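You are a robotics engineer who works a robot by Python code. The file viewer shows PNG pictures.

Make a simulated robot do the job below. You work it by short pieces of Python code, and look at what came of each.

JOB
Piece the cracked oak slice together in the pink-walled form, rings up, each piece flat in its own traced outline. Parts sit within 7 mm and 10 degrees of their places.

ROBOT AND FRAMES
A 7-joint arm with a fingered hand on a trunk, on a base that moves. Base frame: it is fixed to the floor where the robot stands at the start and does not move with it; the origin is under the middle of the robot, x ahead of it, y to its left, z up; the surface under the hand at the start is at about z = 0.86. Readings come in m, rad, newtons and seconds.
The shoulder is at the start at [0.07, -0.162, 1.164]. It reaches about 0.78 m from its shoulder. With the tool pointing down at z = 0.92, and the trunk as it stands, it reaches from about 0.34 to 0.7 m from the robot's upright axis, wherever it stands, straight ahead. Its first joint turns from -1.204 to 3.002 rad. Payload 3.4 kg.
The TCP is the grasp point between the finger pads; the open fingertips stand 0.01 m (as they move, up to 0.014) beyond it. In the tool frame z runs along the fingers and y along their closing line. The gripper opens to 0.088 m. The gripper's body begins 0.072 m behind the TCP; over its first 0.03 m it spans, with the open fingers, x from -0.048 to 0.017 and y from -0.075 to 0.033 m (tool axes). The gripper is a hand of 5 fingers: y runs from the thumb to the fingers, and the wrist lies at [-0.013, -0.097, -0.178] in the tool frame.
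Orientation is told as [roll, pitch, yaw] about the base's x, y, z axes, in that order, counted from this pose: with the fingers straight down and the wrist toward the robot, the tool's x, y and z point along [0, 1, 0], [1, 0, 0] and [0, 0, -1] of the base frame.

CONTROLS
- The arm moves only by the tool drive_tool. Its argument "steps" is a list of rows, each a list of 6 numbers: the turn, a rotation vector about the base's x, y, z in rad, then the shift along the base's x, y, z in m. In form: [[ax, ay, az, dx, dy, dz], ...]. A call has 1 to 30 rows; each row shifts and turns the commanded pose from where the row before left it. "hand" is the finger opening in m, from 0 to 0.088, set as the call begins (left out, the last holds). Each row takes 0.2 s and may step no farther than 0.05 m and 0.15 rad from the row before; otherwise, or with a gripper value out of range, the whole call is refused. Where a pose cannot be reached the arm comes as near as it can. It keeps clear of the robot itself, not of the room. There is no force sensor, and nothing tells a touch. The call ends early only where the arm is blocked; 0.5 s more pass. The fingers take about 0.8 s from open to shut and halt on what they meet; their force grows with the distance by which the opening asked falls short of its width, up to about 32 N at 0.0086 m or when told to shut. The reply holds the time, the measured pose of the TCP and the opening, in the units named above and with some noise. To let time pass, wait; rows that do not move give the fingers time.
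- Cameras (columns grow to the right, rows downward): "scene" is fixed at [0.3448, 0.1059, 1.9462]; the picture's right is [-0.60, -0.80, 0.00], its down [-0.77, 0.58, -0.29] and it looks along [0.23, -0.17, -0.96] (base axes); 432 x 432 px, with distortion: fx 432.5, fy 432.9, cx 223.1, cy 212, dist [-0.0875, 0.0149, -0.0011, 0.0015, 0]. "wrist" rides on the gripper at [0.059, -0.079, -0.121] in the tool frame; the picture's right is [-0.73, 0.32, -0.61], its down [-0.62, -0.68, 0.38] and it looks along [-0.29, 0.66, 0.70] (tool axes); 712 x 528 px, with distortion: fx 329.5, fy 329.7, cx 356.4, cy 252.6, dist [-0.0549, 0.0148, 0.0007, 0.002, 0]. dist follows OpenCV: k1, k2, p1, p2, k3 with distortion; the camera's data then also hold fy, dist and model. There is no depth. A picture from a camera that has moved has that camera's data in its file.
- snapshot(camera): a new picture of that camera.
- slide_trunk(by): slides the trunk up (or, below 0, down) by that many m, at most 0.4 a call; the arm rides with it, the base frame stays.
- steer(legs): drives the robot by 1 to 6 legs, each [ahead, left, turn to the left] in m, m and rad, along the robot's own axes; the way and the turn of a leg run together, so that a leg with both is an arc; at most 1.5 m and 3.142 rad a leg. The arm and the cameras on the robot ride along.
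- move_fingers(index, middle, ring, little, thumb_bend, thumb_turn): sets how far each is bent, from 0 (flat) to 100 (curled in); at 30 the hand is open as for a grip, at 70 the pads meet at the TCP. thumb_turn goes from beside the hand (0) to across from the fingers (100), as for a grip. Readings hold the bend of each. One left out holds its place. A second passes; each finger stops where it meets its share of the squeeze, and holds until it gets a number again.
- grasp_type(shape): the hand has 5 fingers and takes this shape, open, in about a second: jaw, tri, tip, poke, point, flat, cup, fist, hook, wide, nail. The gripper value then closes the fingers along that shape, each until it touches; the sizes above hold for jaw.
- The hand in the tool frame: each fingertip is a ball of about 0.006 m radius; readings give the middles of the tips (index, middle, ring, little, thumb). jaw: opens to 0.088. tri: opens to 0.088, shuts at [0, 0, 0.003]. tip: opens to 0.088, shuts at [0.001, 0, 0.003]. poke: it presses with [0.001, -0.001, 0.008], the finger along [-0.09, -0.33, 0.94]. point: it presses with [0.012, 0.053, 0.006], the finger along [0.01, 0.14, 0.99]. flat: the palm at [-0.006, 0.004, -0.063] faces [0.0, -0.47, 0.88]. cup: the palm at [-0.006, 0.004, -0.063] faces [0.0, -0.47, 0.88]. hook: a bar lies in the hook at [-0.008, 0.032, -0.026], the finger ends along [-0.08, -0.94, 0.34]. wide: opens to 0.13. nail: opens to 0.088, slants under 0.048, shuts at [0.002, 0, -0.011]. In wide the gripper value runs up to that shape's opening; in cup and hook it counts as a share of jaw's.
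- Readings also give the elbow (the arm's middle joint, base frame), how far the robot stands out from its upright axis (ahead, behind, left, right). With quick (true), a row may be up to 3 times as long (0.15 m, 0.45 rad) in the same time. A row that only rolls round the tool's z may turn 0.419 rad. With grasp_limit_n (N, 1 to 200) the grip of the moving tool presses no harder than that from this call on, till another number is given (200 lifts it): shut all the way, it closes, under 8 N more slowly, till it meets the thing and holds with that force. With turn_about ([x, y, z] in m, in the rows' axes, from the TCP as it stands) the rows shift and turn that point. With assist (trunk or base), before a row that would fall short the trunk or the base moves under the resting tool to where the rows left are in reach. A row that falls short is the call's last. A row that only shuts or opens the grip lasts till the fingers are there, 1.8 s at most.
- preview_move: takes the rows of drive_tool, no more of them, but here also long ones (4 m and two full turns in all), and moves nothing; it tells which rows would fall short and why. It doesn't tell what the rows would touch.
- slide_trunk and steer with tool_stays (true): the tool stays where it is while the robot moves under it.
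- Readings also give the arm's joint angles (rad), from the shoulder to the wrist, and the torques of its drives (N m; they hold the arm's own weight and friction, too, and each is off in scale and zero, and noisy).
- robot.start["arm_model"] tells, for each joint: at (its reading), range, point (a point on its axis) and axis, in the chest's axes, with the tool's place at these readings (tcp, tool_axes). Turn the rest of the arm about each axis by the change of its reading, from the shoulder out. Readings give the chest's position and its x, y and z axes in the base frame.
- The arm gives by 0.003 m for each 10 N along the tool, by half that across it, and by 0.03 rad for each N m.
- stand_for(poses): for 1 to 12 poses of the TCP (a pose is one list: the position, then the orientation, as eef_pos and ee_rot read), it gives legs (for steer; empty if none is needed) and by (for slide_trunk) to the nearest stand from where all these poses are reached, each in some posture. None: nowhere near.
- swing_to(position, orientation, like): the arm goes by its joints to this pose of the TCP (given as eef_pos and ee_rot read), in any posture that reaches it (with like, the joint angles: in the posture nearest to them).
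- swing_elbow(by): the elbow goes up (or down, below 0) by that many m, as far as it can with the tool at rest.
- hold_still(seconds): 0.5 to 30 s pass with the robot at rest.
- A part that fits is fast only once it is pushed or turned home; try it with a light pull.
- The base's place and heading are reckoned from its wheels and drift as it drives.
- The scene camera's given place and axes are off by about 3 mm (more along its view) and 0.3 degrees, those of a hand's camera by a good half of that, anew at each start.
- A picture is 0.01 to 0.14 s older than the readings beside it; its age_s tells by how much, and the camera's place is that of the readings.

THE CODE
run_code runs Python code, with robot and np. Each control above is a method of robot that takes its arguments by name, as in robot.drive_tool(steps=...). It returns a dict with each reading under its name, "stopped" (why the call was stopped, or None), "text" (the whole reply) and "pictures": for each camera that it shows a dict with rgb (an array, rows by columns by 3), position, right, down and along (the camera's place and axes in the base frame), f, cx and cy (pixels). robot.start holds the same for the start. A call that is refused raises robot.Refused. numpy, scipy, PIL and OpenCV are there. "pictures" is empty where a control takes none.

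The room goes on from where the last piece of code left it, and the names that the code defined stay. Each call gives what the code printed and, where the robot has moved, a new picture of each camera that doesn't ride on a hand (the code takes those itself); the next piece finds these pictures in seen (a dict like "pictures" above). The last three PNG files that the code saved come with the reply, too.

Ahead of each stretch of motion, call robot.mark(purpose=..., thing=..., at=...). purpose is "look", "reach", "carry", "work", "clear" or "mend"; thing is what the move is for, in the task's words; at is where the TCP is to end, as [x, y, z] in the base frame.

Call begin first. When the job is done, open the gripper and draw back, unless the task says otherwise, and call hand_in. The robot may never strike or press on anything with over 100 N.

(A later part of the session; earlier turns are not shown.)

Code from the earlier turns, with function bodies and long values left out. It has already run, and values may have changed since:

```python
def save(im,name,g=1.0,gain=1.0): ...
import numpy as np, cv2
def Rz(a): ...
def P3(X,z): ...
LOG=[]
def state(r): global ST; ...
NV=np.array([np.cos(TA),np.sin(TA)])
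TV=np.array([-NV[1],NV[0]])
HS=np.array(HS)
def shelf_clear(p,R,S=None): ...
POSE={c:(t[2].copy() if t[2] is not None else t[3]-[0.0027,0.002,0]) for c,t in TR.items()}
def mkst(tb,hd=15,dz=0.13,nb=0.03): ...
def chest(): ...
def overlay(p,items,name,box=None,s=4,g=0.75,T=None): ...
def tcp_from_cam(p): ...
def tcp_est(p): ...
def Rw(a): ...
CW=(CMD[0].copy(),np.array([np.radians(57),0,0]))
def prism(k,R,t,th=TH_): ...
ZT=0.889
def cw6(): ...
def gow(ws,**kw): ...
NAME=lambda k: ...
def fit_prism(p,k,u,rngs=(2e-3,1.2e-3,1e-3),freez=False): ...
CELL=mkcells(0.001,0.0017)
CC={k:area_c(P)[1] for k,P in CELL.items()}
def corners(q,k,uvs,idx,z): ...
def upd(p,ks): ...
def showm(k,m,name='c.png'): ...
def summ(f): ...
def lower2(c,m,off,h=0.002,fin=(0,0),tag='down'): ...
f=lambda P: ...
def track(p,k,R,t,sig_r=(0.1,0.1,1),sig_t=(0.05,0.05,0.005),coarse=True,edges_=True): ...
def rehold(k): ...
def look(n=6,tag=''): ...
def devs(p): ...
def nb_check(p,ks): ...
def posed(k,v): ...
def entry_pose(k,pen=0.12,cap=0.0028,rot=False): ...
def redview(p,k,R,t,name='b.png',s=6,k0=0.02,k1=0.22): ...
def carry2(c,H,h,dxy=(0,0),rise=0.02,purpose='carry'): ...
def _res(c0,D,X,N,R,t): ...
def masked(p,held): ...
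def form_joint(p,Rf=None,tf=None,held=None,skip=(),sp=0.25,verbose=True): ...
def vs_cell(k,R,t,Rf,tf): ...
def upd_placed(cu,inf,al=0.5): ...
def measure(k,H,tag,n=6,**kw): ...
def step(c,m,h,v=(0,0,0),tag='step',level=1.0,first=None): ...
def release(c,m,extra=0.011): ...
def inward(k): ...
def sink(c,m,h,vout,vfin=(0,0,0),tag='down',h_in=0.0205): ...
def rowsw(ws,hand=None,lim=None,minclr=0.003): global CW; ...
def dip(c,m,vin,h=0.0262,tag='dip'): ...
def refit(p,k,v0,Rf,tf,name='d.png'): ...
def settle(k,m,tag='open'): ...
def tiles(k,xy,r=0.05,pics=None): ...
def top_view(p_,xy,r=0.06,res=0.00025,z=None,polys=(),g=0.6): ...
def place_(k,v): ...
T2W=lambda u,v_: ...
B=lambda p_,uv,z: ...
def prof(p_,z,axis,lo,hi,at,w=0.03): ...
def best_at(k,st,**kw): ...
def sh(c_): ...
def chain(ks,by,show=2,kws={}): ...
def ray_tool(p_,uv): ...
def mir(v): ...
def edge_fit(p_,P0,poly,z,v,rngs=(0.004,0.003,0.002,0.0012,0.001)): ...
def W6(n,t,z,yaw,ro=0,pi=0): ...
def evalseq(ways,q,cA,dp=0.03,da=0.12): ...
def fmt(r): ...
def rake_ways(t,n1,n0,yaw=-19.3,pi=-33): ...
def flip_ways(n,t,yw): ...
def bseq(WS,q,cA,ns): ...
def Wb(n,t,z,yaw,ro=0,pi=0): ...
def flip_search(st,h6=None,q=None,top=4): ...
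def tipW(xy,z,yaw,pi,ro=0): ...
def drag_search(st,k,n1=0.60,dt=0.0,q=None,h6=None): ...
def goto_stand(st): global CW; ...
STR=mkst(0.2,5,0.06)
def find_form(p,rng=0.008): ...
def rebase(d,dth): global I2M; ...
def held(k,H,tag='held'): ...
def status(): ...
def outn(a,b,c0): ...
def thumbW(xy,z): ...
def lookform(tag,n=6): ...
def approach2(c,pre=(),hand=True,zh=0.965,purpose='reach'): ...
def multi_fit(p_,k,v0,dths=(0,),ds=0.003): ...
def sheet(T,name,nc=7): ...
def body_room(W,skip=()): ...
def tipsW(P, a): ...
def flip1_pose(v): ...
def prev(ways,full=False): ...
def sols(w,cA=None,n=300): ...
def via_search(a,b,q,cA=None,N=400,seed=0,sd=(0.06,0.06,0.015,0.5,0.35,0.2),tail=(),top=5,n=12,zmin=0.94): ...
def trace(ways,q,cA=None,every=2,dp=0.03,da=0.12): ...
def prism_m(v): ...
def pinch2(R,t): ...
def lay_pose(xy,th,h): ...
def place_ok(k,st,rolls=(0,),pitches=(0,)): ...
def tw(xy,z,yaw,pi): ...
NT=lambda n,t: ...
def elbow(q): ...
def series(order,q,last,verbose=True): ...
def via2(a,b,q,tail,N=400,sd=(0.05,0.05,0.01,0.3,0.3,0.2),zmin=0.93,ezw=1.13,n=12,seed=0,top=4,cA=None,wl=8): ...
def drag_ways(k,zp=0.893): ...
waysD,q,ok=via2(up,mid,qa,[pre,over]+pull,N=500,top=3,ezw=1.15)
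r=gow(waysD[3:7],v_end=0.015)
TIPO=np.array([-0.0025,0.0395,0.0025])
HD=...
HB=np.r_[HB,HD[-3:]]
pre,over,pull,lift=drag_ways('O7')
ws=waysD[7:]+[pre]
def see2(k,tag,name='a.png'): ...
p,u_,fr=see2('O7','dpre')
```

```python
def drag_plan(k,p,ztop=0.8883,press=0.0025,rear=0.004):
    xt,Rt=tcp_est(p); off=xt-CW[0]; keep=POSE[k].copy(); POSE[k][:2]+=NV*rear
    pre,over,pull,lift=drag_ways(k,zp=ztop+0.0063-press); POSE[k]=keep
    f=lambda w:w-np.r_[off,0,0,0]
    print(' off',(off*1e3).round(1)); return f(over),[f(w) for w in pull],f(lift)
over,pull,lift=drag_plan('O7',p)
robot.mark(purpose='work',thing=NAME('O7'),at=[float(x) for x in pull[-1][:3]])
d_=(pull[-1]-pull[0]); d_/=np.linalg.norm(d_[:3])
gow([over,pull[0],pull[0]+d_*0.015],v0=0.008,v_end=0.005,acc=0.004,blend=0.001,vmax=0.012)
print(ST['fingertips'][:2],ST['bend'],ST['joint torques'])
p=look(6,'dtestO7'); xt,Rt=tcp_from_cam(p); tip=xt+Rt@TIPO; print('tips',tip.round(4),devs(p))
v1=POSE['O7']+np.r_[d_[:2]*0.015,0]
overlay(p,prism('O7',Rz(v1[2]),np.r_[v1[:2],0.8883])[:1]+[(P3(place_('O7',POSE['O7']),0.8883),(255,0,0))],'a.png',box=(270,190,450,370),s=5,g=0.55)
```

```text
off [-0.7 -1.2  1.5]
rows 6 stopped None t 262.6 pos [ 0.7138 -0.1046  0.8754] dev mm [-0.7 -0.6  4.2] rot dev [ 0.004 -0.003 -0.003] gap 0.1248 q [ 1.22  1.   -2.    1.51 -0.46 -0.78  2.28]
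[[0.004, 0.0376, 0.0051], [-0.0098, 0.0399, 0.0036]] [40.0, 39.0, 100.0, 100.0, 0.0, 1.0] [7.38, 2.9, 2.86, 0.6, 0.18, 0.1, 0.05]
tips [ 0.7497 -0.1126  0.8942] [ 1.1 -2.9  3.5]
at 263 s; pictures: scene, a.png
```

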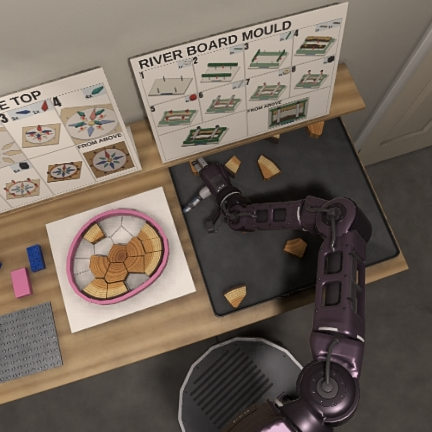

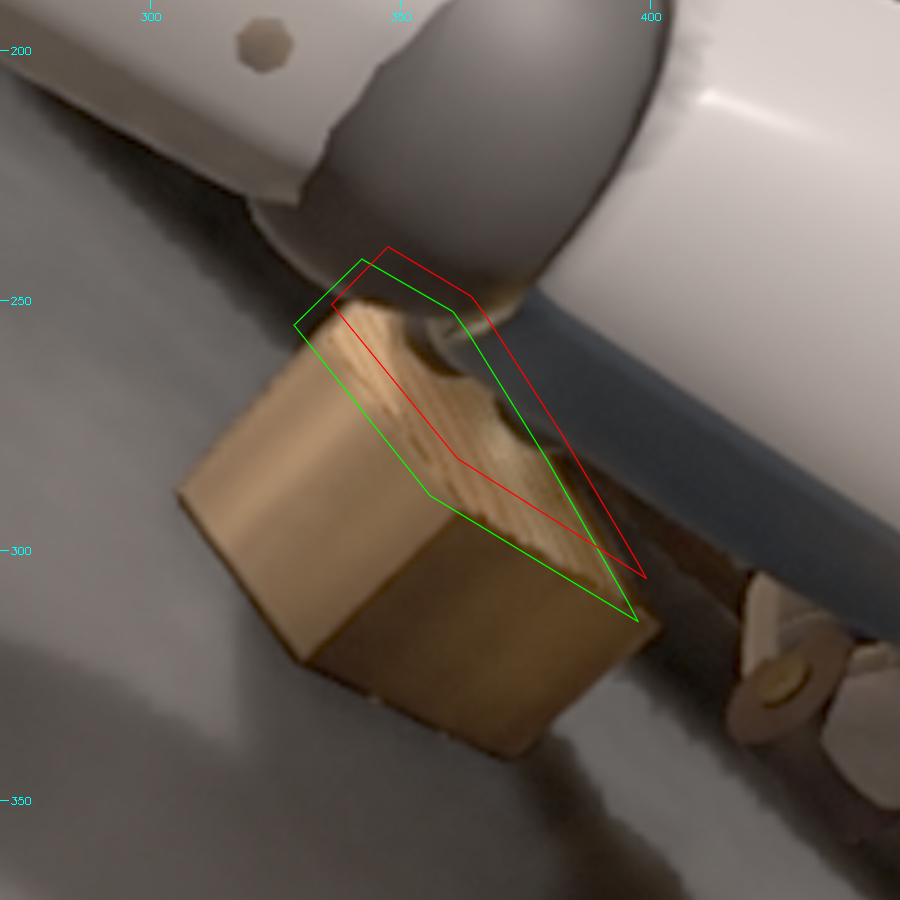

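```python
import dis
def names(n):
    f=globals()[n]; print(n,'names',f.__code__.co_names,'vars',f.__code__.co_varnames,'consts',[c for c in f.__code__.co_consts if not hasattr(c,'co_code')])
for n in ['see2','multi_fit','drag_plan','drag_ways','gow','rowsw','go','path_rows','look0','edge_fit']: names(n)
print(type(LOG[-1]), LOG[-1].keys() if isinstance(LOG[-1],dict) else len(LOG[-1]))
```

```text
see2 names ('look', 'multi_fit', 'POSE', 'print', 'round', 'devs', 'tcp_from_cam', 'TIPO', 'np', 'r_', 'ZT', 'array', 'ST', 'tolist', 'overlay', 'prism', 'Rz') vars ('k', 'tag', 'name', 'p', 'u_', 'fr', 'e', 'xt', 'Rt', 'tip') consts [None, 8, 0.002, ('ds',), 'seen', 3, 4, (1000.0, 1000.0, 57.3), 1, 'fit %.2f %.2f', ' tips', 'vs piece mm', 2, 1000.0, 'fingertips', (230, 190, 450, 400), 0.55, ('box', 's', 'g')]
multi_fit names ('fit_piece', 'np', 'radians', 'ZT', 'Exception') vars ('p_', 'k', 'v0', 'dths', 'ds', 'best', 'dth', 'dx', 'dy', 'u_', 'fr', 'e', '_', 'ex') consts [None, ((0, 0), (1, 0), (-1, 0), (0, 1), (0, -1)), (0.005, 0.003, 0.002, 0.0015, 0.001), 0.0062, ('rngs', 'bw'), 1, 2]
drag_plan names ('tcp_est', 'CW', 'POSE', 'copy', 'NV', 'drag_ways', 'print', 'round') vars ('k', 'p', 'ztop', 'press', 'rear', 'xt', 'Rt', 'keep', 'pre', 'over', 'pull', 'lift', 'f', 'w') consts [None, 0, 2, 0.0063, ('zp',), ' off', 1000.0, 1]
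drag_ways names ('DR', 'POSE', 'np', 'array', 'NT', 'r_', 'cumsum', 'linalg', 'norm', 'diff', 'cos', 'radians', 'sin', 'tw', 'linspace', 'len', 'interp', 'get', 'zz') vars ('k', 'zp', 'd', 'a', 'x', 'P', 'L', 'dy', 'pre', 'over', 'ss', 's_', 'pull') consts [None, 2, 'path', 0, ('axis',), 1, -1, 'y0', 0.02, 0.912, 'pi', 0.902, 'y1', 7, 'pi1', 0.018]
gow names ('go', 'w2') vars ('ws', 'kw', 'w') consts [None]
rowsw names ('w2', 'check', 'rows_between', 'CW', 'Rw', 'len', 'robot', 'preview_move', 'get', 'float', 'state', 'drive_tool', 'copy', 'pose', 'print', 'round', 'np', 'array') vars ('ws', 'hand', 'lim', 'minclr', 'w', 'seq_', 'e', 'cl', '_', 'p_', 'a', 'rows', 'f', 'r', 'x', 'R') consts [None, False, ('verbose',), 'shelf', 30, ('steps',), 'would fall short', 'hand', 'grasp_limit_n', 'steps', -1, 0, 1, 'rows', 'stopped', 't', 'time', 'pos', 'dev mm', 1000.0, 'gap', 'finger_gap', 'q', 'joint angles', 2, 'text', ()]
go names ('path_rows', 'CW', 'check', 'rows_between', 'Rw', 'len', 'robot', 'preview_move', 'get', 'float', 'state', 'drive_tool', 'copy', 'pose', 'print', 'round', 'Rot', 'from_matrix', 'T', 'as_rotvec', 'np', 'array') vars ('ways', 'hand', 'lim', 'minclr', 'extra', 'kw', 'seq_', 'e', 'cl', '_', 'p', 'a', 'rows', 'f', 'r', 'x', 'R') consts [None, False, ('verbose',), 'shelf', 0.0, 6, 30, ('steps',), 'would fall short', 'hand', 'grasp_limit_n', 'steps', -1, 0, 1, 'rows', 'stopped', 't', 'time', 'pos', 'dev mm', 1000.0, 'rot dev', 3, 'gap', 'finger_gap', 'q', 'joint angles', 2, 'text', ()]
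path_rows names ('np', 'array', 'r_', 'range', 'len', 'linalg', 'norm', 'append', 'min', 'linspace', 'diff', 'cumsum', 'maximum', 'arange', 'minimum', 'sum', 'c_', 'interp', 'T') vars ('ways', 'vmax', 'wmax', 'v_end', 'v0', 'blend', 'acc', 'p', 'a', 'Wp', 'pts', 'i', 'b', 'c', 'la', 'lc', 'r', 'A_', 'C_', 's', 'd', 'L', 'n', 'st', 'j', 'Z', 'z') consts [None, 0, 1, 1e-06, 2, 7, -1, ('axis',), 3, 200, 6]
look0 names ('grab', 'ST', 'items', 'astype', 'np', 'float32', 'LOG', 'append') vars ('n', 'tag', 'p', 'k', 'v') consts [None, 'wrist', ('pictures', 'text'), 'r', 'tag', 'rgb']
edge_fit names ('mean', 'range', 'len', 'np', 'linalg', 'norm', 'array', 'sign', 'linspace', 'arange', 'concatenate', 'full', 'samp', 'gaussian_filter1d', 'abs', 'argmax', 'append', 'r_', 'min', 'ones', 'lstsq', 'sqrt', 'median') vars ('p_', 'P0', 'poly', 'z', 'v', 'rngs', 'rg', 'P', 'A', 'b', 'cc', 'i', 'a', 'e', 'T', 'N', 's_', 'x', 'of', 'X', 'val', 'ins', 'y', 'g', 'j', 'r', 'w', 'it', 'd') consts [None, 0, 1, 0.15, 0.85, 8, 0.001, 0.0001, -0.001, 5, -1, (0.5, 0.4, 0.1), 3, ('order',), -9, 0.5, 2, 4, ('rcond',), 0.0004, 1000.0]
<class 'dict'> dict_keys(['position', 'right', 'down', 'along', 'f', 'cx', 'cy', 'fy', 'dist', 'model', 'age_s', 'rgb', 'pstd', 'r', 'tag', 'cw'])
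at 263 s; pictures: none, as the robot has not moved
```

```python
p=look(6,'dragtest')
v0=POSE['O7'].copy(); v0[:2]-=0.015*NV[:2]
u_,fr,e=multi_fit(p,'O7',v0,dths=(-6,0,6),ds=0.003)
print(u_,fr,e,(u_-POSE['O7'])*[1e3,1e3,57.3], 'along NV',(u_-POSE['O7'])[:2]@NV[:2]*1e3)
overlay(p,[prism('O7',Rz(u_[2]),np.r_[u_[:2],ZT])] if False else prism('O7',Rz(u_[2]),np.r_[u_[:2],ZT]),'a.png',box=(230,190,450,400),s=4,g=0.55)
```

```text
Traceback (most recent call last):
  File "code192", line 4, in <module>
    print(u_,fr,e,(u_-POSE['O7'])*[1e3,1e3,57.3], 'along NV',(u_-POSE['O7'])[:2]@NV[:2]*1e3)
                   ~~^~~~~~~~~~~
ValueError: operands could not be broadcast together with shapes (6,) (3,)
at 263 s; pictures: none, as the robot has not moved
```

```python
robot.mark(purpose='work',thing=NAME('O7'),at=[float(x) for x in pull[-1][:3]])
r=gow([pull[-1]],vmax=0.02)
p=look(6,'drag_end')
v0=u_[:3].copy(); v0[:2]+=pull[-1][:2]-np.array([0.7145,-0.104])
u2,fr,e=multi_fit(p,'O7',v0,dths=(-8,0,8),ds=0.004)
print(u2,fr,e,(u2[:3]-v0)*[1e3,1e3,57.3], 'n,t',u2[:2]@NV[:2],u2[:2]@TV[:2])
overlay(p,prism('O7',Rz(u2[2]),np.r_[u2[:2],ZT]),'a.png',box=(200,160,480,430),s=3,g=0.55)
```

```text
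rows 8 stopped None t 264.8 pos [ 0.5876 -0.0484  0.8738] dev mm [-1.2 -1.4  2.6] rot dev [ 0.003 -0.001 -0.007] gap 0.1248 q [ 1.1   1.13 -2.04  2.05 -0.52 -1.24  2.15]
[ 0.6228 -0.0575  1.8512  0.889   0.      0.001 ] 0.3392857142857143 0.21421747035614677 [ 2.72   -1.9414 -2.1046] n,t 0.6068556081878405 0.15157472581075984
at 265 s; pictures: scene, a.png
```

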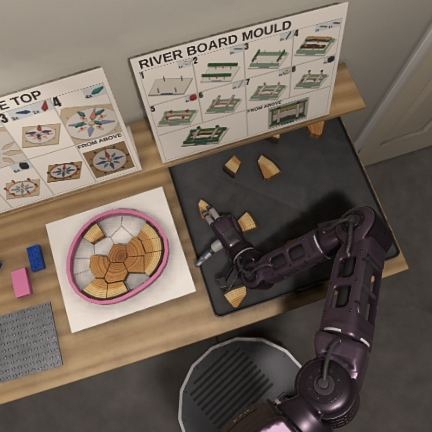

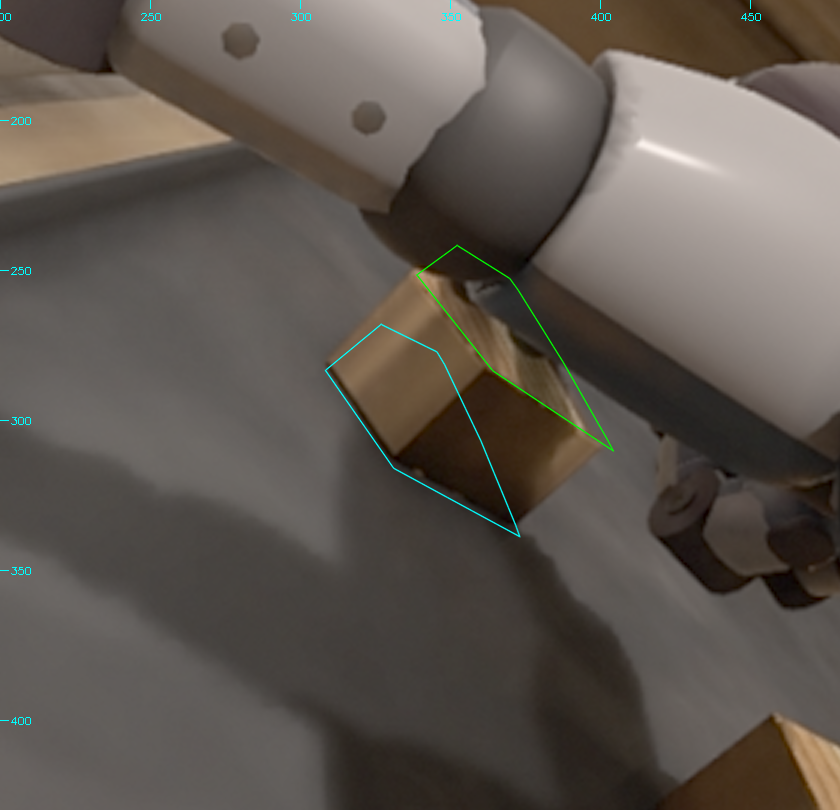

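```python
POSE['O7']=u2[:3].copy()
pre2,over2,pull2,lift2=drag_ways('O11')
print(lift,pre2,over2,pull2,lift2)
ways=[lift,pre2]
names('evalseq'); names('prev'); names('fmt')
print(fmt(evalseq([cw6(),lift,pre2,over2]+pull2+[lift2],ST['joint angles'] if 'joint angles' in ST else None)))
print(prev([lift,pre2,over2]+pull2+[lift2]))
```

```text
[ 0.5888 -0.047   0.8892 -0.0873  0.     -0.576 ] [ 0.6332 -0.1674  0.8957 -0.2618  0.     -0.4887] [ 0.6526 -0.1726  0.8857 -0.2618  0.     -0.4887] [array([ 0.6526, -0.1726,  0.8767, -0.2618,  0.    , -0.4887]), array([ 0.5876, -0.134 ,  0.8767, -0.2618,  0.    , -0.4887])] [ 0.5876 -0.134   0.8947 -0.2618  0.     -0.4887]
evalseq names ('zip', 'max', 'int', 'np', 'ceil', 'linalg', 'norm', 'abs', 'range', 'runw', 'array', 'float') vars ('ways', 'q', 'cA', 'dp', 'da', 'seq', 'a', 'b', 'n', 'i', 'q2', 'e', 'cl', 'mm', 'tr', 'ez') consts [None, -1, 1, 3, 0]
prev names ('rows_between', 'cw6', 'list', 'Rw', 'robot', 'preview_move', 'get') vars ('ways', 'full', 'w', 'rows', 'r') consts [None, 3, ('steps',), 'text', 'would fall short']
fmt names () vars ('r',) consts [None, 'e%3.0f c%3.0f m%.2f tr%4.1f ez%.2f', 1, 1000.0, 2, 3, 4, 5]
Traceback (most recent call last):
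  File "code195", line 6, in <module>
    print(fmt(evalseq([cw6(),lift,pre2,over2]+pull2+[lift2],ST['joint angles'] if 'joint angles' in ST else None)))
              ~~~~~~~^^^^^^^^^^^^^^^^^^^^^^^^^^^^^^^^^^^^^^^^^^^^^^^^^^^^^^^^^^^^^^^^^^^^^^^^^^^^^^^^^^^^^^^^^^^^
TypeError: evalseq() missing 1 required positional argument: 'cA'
at 265 s; pictures: none, as the robot has not moved
```

```python
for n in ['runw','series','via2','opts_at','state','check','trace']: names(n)
print([k for k in ST.keys()])
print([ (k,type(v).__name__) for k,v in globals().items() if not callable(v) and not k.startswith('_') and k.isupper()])
```

```text
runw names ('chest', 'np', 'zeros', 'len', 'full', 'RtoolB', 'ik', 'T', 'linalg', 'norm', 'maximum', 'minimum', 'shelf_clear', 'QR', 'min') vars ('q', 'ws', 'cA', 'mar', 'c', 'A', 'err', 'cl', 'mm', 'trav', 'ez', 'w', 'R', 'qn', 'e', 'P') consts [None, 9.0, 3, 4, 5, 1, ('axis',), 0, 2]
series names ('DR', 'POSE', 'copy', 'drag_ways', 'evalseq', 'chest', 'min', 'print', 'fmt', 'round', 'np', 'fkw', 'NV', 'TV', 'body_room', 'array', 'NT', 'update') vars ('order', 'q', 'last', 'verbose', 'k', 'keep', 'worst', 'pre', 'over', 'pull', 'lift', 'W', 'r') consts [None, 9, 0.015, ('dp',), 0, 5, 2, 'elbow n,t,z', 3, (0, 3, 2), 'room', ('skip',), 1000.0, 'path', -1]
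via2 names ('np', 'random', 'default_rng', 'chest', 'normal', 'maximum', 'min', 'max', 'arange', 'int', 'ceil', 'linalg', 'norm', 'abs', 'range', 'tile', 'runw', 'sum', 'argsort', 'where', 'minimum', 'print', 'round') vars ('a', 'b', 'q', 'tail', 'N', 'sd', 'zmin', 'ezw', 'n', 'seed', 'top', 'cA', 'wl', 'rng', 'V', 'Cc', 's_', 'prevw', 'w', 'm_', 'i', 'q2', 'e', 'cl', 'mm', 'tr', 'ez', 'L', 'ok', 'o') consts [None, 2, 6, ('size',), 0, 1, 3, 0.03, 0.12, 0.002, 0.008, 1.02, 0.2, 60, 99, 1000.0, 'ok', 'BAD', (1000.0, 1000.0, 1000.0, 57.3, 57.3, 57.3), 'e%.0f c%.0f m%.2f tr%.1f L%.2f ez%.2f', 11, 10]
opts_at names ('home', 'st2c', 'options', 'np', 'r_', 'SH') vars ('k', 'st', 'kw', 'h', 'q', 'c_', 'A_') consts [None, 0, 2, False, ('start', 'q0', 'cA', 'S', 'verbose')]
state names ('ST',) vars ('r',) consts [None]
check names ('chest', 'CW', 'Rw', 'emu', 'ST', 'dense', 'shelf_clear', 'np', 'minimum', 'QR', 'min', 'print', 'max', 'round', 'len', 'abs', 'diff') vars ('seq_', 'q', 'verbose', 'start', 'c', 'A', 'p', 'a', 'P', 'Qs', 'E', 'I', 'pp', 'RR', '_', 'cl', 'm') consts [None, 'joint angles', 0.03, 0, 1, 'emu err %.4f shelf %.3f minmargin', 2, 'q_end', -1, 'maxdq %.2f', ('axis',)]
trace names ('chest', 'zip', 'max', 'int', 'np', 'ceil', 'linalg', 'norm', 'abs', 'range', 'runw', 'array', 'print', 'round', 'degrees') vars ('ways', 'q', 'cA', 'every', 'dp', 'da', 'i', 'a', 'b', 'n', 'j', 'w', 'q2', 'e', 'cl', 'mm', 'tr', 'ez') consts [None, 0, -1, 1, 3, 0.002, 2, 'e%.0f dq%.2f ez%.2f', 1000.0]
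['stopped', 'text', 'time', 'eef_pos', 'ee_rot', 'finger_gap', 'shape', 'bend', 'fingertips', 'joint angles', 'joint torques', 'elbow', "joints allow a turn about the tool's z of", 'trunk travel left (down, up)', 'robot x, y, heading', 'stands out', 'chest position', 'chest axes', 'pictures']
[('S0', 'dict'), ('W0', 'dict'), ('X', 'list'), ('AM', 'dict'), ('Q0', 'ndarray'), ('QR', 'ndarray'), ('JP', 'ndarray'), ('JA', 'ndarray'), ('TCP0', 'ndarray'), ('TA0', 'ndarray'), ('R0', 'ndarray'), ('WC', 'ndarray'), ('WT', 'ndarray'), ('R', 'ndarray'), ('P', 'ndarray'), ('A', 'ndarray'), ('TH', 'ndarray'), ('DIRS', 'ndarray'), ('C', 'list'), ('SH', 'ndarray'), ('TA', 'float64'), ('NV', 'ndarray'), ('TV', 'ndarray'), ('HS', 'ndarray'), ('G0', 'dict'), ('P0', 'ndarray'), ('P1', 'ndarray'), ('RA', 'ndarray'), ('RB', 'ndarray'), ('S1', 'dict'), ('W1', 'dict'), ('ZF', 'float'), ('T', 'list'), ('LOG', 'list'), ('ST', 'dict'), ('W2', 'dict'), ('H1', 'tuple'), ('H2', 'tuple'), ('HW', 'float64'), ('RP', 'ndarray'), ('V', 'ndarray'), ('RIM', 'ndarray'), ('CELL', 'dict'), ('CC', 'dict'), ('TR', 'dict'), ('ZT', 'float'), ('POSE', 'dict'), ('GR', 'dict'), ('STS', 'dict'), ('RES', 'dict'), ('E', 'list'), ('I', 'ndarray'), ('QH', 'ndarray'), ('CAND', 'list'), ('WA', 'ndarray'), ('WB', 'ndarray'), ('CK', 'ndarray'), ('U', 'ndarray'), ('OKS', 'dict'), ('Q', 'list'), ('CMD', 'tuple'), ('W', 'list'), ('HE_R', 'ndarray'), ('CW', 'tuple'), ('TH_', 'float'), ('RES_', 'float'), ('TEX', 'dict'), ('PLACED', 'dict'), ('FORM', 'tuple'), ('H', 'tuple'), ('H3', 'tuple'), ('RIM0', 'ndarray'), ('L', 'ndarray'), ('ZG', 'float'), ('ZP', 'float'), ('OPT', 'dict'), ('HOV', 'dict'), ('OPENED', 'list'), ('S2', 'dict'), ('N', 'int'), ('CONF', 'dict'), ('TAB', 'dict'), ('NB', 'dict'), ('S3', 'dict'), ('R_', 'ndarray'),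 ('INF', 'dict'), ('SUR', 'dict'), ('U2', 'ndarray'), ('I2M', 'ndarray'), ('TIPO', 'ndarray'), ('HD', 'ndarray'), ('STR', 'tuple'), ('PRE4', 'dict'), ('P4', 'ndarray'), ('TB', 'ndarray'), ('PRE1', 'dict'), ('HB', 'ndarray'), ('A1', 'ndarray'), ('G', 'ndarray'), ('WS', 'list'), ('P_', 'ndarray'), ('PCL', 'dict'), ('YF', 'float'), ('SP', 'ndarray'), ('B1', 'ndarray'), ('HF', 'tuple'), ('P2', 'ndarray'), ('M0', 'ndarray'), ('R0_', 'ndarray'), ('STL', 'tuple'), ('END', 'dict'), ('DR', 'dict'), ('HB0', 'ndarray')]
at 265 s; pictures: none, as the robot has not moved
```

```python
def ev(ways):
    return evalseq([cw6()]+list(ways),np.array(ST['joint angles']),chest())
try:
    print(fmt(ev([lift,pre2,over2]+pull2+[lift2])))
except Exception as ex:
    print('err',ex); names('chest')
print(prev([lift,pre2,over2]+pull2+[lift2]))
for k in ['O7','O11','O3','O12','I1','I2','O10','O2']:
    print(k,np.round([POSE[k][:2]@NV[:2],POSE[k][:2]@TV[:2],np.degrees(POSE[k][2])],3))
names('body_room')
for w in [lift,pre2,over2]+pull2: print(body_room(w,skip=()))
```

```text
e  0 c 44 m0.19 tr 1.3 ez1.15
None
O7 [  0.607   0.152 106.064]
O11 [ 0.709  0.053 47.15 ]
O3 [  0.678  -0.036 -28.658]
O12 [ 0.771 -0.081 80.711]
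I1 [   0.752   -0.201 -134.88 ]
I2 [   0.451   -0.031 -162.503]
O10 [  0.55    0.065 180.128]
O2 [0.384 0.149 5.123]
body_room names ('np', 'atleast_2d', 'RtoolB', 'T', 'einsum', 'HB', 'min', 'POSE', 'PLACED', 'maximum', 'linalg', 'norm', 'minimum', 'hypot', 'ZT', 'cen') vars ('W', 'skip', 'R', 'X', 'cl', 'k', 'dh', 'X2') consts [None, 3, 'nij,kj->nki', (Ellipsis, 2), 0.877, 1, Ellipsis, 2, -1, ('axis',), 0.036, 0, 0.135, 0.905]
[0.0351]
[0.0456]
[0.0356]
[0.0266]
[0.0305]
at 265 s; pictures: scene
```

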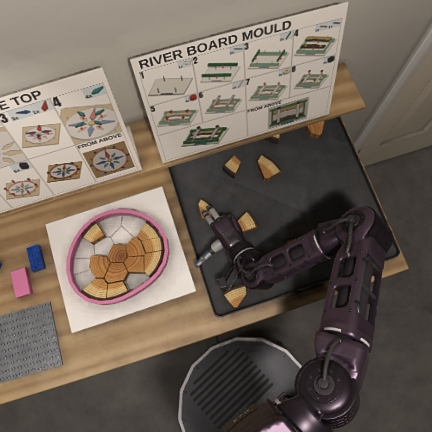

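```python
robot.mark(purpose='reach',thing=NAME('O11'),at=[float(x) for x in over2[:3]])
r=gow([lift,pre2],vmax=0.035)
p=see2('O11','pre_O11')
print(type(p), POSE['O11'])
```

```text
rows 7 stopped None t 266.6 pos [ 0.6327 -0.17    0.8989] dev mm [-0.5 -2.6  3.2] rot dev [ 0.004 -0.    -0.004] gap 0.1244 q [ 1.21  1.3  -1.95  1.84 -0.28 -0.9   2.09]
O11 seen [ 0.6867 -0.1864  0.8369] [-0.1 -2.1  0.8] fit 0.82 0.20 [-0.3 -2.4  3. ]
 tips [ 0.667  -0.1818  0.9151] vs piece mm [-19.7   4.6  26.1] [[0.005, 0.0396, 0.0036], [-0.009, 0.0389, 0.0025]]
<class 'tuple'> [ 0.6867 -0.1844  0.8229]
at 267 s; pictures: scene, a.png
```

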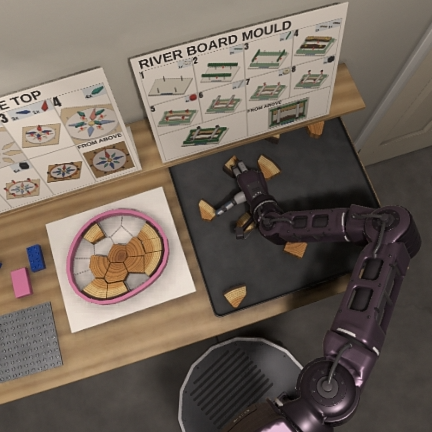

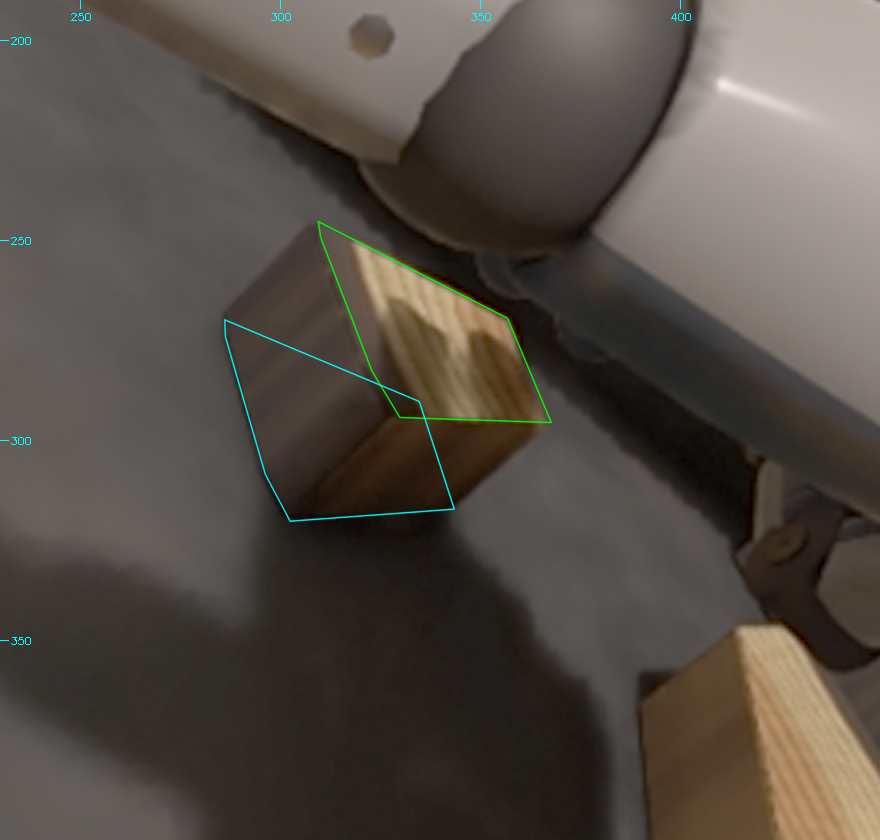

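```python
pp,uu=p[0],p[1]
print(len(p),uu)
POSE['O11']=np.array(uu[:3])
res=drag_plan('O11',pp)
print(res)
print(ST['eef_pos'],CW)
```

```text
3 [ 0.6867 -0.1864  0.8369]
 off [-0.4 -2.5  3.1]
(array([ 0.6567, -0.1735,  0.8825, -0.2618,  0.    , -0.4887]), [array([ 0.6567, -0.1735,  0.8726, -0.2618,  0.    , -0.4887]), array([ 0.5881, -0.1315,  0.8726, -0.2618,  0.    , -0.4887])], array([ 0.5881, -0.1315,  0.8906, -0.2618,  0.    , -0.4887]))
[0.6327, -0.17, 0.8989] (array([ 0.6332, -0.1674,  0.8957]), array([-0.2618,  0.    , -0.4887]))
at 267 s; pictures: none, as the robot has not moved
```

```python
over,pull,lift=res
robot.mark(purpose='work',thing=NAME('O11'),at=[float(x) for x in pull[-1][:3]])
r=gow([over,pull[0]],vmax=0.02,blend=0.005,v_end=0.005)
z0=np.array(ST['eef_pos'])
r=gow(pull[1:],vmax=0.02)
def after_drag(k,d,dth=0.0):
    p=look(6,'drag_end')
    v0=POSE[k].copy(); v0[:2]+=d; v0[2]+=dth
    u2,fr,e=multi_fit(p,k,v0,dths=(-8,0,8),ds=0.004)
    print(u2,fr,e,(u2[:3]-v0)*[1e3,1e3,57.3], 'n,t',u2[:2]@NV[:2],u2[:2]@TV[:2])
    overlay(p,prism(k,Rz(u2[2]),np.r_[u2[:2],ZT]),'a.png',box=(200,160,480,430),s=3,g=0.55)
    return p,u2
p,u2=after_drag('O11',(pull[-1]-pull[0])[:2]+0.004*NV[:2])
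```

```text
rows 3 stopped None t 267.7 pos [ 0.6564 -0.1761  0.8774] dev mm [-0.3 -2.6  4.8] rot dev [ 0.001 -0.008 -0.003] gap 0.1245 q [ 1.16  1.21 -1.93  1.68 -0.32 -0.84  2.16]
rows 5 stopped None t 269.3 pos [ 0.5869 -0.1348  0.8765] dev mm [-1.2 -3.3  3.9] rot dev [ 0.002 -0.006 -0.003] gap 0.125 q [ 1.14  1.28 -2.02  2.   -0.38 -1.11  2.16]
[ 0.6095 -0.1249  1.1567  0.889  -0.      0.0202] 0.2545454545454545 0.21186102644785446 [-12.2693  20.7554  18.3245] n,t 0.6165602878769104 0.08353379259095034
at 269 s; pictures: scene, a.png
```

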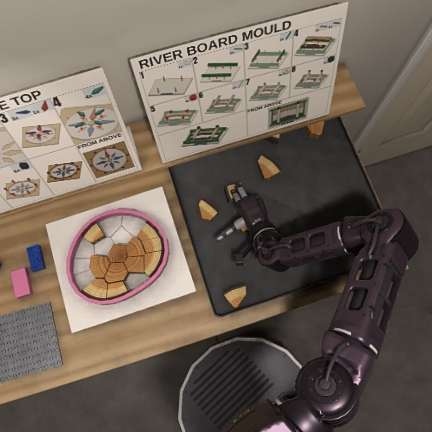

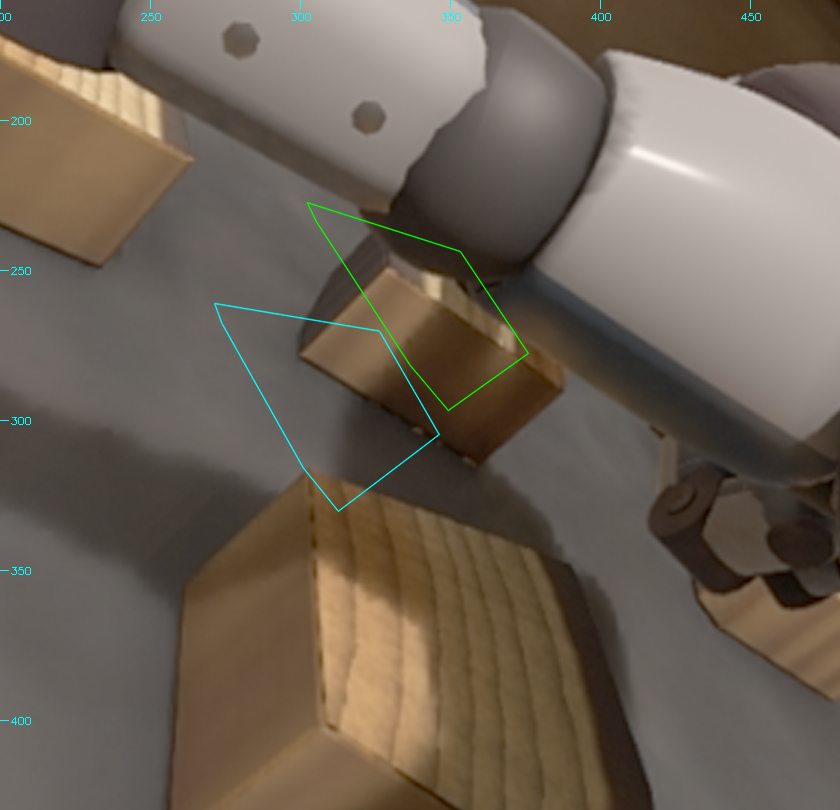

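```python
v0=POSE['O11'].copy(); v0[:2]+=(pull[-1]-pull[0])[:2]+0.004*NV[:2]
u2,fr,e=multi_fit(p,'O11',v0,dths=(-65,-55,-45,-35,-25),ds=0.004)
print(u2,fr,e,(u2[:3]-v0)*[1e3,1e3,57.3], 'n,t',u2[:2]@NV[:2],u2[:2]@TV[:2])
overlay(p,prism('O11',Rz(u2[2]),np.r_[u2[:2],ZT]),'a.png',box=(200,160,480,430),s=3,g=0.55)
```

```text
[ 0.6258 -0.1372  0.2462  0.889   0.      0.0065] 0.38181818181818183 0.2151032913826174 [  3.9936   8.4509 -33.8434] n,t 0.635976030366195 0.07729593840896043
at 269 s; pictures: a.png
```

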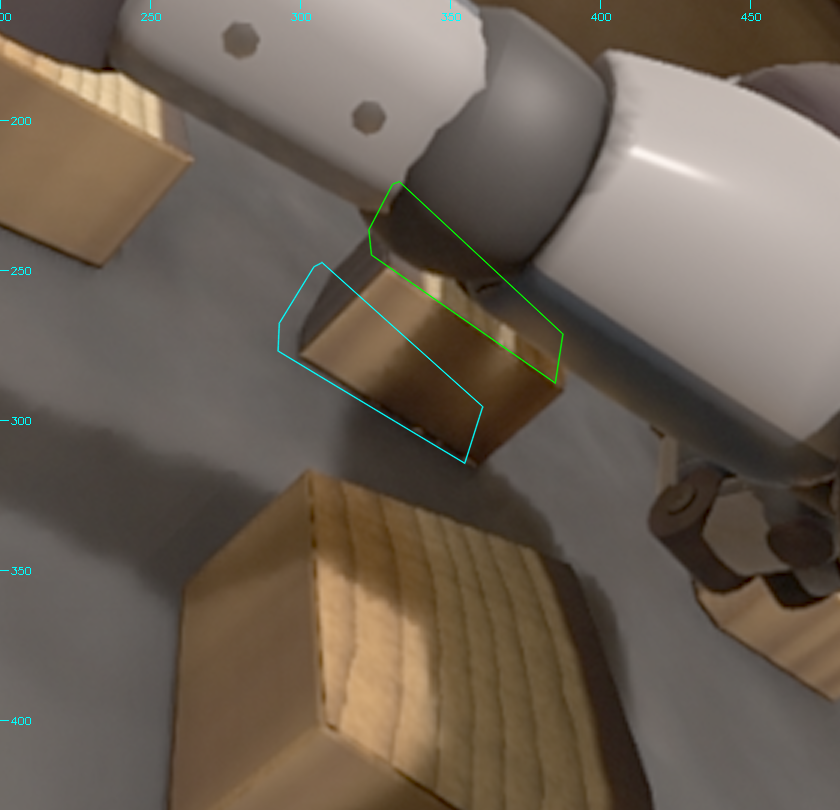

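```python
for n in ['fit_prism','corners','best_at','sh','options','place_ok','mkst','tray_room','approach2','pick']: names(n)
print(CELL['O11']-CC['O11'] if 'O11' in CELL else None)
```

```text
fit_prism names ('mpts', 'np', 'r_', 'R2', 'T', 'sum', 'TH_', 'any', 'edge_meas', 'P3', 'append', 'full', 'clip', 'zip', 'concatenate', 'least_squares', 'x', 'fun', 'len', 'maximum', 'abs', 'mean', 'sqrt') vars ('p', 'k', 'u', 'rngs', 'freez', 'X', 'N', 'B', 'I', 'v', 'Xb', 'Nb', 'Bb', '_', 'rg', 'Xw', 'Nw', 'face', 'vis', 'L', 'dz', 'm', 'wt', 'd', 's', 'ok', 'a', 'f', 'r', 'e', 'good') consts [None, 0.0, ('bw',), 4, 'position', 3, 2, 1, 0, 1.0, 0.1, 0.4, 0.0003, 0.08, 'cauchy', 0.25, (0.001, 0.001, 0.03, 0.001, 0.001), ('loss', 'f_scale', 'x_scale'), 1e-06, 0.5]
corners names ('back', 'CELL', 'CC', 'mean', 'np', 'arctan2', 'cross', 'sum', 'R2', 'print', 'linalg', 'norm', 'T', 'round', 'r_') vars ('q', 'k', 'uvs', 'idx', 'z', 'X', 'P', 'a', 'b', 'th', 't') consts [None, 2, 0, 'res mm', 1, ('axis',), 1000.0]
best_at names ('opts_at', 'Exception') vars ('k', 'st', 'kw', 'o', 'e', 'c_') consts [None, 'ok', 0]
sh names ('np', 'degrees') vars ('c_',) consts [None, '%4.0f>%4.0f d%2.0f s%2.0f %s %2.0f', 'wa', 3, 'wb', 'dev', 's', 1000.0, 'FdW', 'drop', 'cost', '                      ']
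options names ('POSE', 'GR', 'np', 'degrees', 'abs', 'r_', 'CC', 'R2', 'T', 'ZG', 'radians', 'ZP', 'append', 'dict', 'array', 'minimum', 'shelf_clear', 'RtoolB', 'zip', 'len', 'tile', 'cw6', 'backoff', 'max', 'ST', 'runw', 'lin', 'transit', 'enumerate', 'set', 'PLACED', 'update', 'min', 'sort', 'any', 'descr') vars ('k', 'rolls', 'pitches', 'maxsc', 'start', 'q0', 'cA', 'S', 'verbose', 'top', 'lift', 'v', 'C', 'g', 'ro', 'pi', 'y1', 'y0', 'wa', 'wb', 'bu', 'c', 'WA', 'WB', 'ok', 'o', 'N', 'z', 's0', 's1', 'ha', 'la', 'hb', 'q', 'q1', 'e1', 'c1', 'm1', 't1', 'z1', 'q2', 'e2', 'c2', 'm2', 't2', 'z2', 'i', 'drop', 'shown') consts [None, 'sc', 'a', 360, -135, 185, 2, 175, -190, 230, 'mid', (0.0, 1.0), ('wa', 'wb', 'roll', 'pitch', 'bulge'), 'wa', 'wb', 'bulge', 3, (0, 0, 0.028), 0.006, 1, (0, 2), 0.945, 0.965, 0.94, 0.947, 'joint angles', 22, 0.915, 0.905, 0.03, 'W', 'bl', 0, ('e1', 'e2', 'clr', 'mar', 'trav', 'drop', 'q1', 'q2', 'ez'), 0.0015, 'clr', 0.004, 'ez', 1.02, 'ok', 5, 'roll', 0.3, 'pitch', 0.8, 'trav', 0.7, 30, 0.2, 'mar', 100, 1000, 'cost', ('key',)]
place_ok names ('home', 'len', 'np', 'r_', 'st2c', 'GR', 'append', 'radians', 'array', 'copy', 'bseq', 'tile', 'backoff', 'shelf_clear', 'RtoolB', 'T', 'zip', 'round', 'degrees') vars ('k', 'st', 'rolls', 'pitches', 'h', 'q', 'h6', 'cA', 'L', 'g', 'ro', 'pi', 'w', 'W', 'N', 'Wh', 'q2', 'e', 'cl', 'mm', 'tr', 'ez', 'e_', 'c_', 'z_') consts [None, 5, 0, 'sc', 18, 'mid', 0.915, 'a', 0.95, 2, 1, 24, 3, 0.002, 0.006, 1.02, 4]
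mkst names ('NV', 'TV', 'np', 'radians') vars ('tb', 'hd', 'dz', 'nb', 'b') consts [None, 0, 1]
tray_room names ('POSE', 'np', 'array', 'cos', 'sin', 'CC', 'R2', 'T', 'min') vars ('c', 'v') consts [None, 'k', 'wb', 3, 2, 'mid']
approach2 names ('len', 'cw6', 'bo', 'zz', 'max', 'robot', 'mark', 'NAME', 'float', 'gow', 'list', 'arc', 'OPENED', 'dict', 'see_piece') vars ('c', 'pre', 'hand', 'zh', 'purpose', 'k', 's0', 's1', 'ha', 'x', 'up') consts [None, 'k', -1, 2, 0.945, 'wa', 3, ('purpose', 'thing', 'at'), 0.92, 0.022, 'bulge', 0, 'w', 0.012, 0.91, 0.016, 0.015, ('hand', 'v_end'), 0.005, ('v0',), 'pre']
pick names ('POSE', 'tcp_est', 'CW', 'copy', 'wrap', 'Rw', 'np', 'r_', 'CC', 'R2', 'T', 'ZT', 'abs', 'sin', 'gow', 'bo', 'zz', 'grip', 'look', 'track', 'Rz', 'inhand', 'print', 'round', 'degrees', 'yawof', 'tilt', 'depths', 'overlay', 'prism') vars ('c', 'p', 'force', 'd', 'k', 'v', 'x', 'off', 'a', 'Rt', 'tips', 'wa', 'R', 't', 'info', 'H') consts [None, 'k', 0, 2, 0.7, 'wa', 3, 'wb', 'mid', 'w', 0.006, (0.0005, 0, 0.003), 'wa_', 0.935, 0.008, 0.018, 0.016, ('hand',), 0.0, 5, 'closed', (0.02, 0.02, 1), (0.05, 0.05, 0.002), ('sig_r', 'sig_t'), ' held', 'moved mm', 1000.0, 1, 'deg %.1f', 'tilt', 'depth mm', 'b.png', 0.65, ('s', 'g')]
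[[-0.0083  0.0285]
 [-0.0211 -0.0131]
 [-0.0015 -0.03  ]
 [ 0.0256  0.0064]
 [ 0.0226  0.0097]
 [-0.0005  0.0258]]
at 269 s; pictures: none, as the robot has not moved
```

```python
u3=corners(p,'O11',[(329.5,250),(388,288)],[0,1],ZT)
print(u3, u3[:2]@NV[:2],u3[:2]@TV[:2],np.degrees(u3[2]))
try:
    r_=fit_prism(p,'O11',u3); print(r_)
except Exception as ex: print(ex)
overlay(p,prism('O11',Rz(u3[2]),np.r_[u3[:2],ZT]),'a.png',box=(200,160,480,430),s=3,g=0.55)
POSE['O11']=np.array(u3[:3])
L2=mkst(0.36,-10,0.11); M2=mkst(0.30,0,0.10); L1=mkst(0.43,0,0.10)
print(STR)
for nm,st in [('R',STR),('M2',M2),('L2',L2),('L1',L1)]:
    print(nm,sh(best_at('O11',st)),'|',sh(best_at('O11',st,pitches=(0,-8,-15))))
```

```text
O11 res mm [0.1 0.1]
[ 0.6262 -0.1395  0.317 ] 0.6371578263160214 0.07533147398224756 18.164120865472498
index 3 is out of bounds for axis 0 with size 3
(np.float64(0.0944169070901415), np.float64(0.1788447585352492), np.float64(0.08726646259971647), 0.06)
R   69>  51 d 4 s-0 W 15 |   69>  51 d 4 s-0 W 15
M2   -9> -27 d10 s-0 F 17 |   -9> -27 d10 s-0 F 17
L2   -9> -27 d10 s-0 F 17 |   -9> -27 d10 s-0 F 17
L1   -9> -27 d10 s-0 F 19 |   -9> -27 d10 s-0 F 19
at 269 s; pictures: a.png
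```

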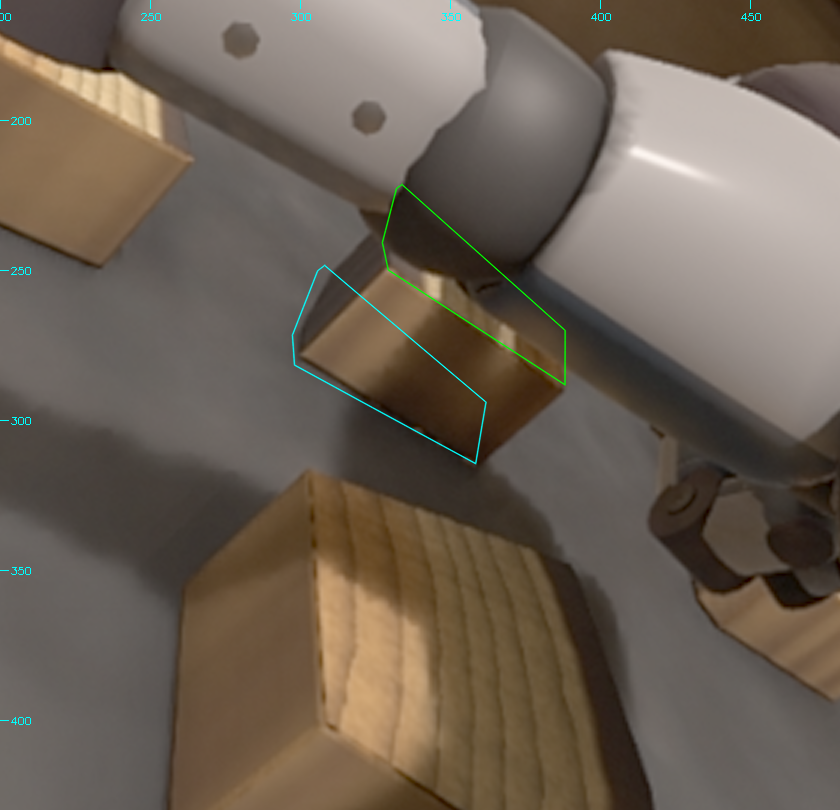

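```python
print(TIPO, tw([0.6,0],0.9,-19,-28))
ROLLD=2.5
def tw(xy,z,yaw,pi):
    a=np.radians([yaw,ROLLD,pi])
    return np.r_[np.r_[xy[:2],z]-Rw(a)@TIPO,a]
print(tw([0.6,0],0.9,-19,-28))
w=tw([0.6,0],0.9,-19,-28); print([ (w[:3]+Rw(w[3:])@np.array(t)).round(4) for t in ST['fingertips']])
pre2,over2,pull2,lift2=drag_ways('O3')
print(fmt(ev([lift,pre2,over2]+pull2+[lift2])), prev([lift,pre2,over2]+pull2+[lift2]))
for w in [lift,pre2,over2]+pull2: print(body_room(w,skip=()))
print(CELL['O3']-CC['O3'])
```

```text
[-0.0025  0.0395  0.0025] [ 0.5667  0.0141  0.8837 -0.3316  0.     -0.4887]
[ 0.5666  0.014   0.8838 -0.3316  0.0436 -0.4887]
[array([0.6044, 0.0068, 0.9012]), array([ 0.6028, -0.0063,  0.9008]), array([0.5295, 0.003 , 0.9249]), array([ 0.5257, -0.0077,  0.9288]), array([0.5271, 0.1191, 0.9352])]
e  0 c 65 m0.31 tr 1.1 ez1.17 None
[0.0446]
[0.0491]
[0.0391]
[0.0301]
[0.0301]
[[ 0.0397  0.009 ]
 [ 0.0191  0.0256]
 [-0.03    0.0159]
 [-0.0336  0.0091]
 [-0.0163 -0.0338]
 [ 0.0008 -0.0262]
 [ 0.0223 -0.0098]]
at 269 s; pictures: scene
```

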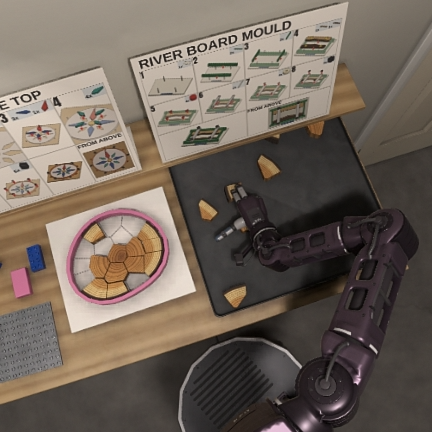

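```python
robot.mark(purpose='reach',thing=NAME('O3'),at=[float(x) for x in over2[:3]])
r=gow([lift,pre2],vmax=0.035)
p=see2('O3','pre_O3')
print(POSE['O3'],p[1])
```

```text
rows 6 stopped None t 271.0 pos [ 0.5731 -0.2394  0.8999] dev mm [-2.2 -1.7  4.1] rot dev [ 0.005  0.001 -0.003] gap 0.1245 q [ 1.14  1.53 -1.95  1.88 -0.47 -0.78  2.27]
O3 seen [ 0.6231 -0.2579 -0.5   ] [-4.5  0.3  0. ] fit 0.82 0.22 [-2.7 -2.5  2.5]
 tips [ 0.6059 -0.2544  0.9144] vs piece mm [-17.2   3.5  25.4] [[0.0045, 0.039, 0.0039], [-0.008, 0.0374, 0.0027]]
[ 0.6275 -0.2582 -0.5002] [ 0.6231 -0.2579 -0.5   ]
at 271 s; pictures: scene, a.png
```

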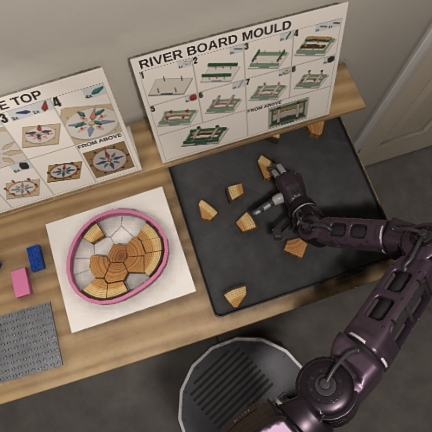

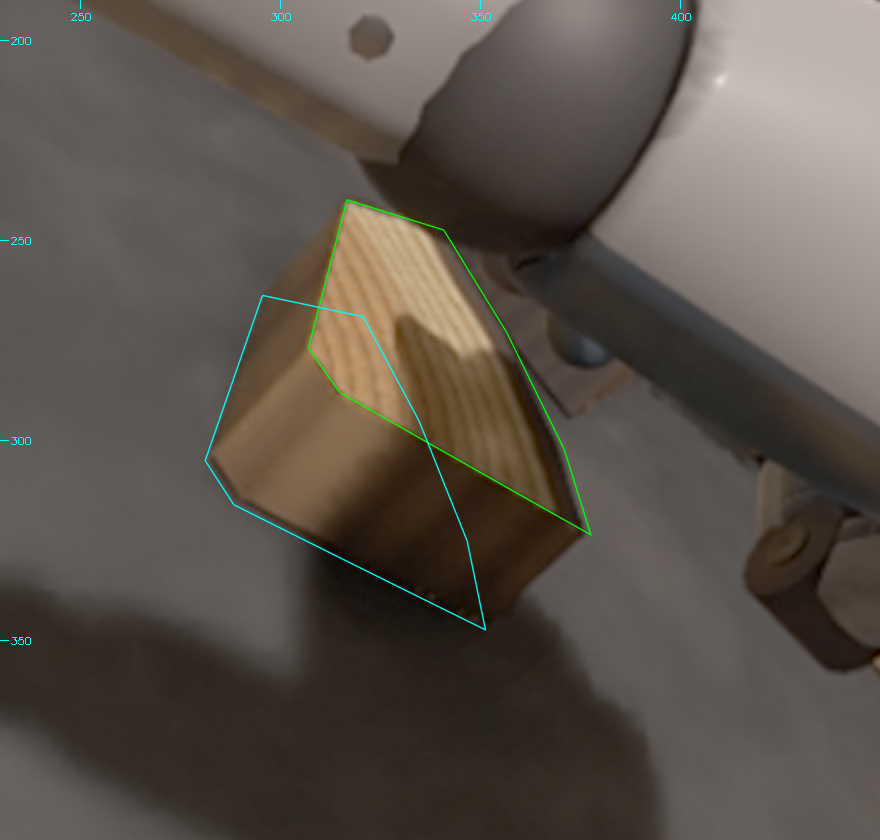

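```python
POSE['O3']=np.array(p[1][:3])
over,pull,lift=drag_plan('O3',p[0],press=0.003,rear=0.002)
print(over,pull,lift)
robot.mark(purpose='work',thing=NAME('O3'),at=[float(x) for x in pull[-1][:3]])
r=gow([over,pull[0]],vmax=0.02,blend=0.005,v_end=0.005)
r=gow(pull[1:],vmax=0.02)
p,u2=after_drag('O3',(pull[-1]-pull[0])[:2]+0.004*NV[:2])
```

```text
off [-2.5 -2.1  3.3]
[ 0.594  -0.2425  0.8824 -0.3316  0.0436 -0.4887] [array([ 0.594 , -0.2425,  0.872 , -0.3316,  0.0436, -0.4887]), array([ 0.559 , -0.2117,  0.872 , -0.3316,  0.0436, -0.4887])] [ 0.559  -0.2117  0.89   -0.3316  0.0436 -0.4887]
rows 3 stopped None t 272.0 pos [ 0.5932 -0.2438  0.8784] dev mm [-0.8 -1.3  6.4] rot dev [ 0.003 -0.009 -0.004] gap 0.1247 q [ 1.1   1.43 -1.95  1.74 -0.51 -0.77  2.36]
rows 4 stopped None t 273.3 pos [ 0.5591 -0.2147  0.8774] dev mm [ 0.1 -3.   5.4] rot dev [ 0.001 -0.008 -0.003] gap 0.1243 q [ 1.05  1.47 -1.96  1.92 -0.53 -0.92  2.33]
[ 0.5938 -0.2304 -0.4481  0.889   0.      0.0007] 0.44594594594594594 0.15921780066396313 [ 2.0656 -1.9289  2.9724] n,t 0.6365870889604763 -0.021137798453363756
at 273 s; pictures: scene, a.png
```

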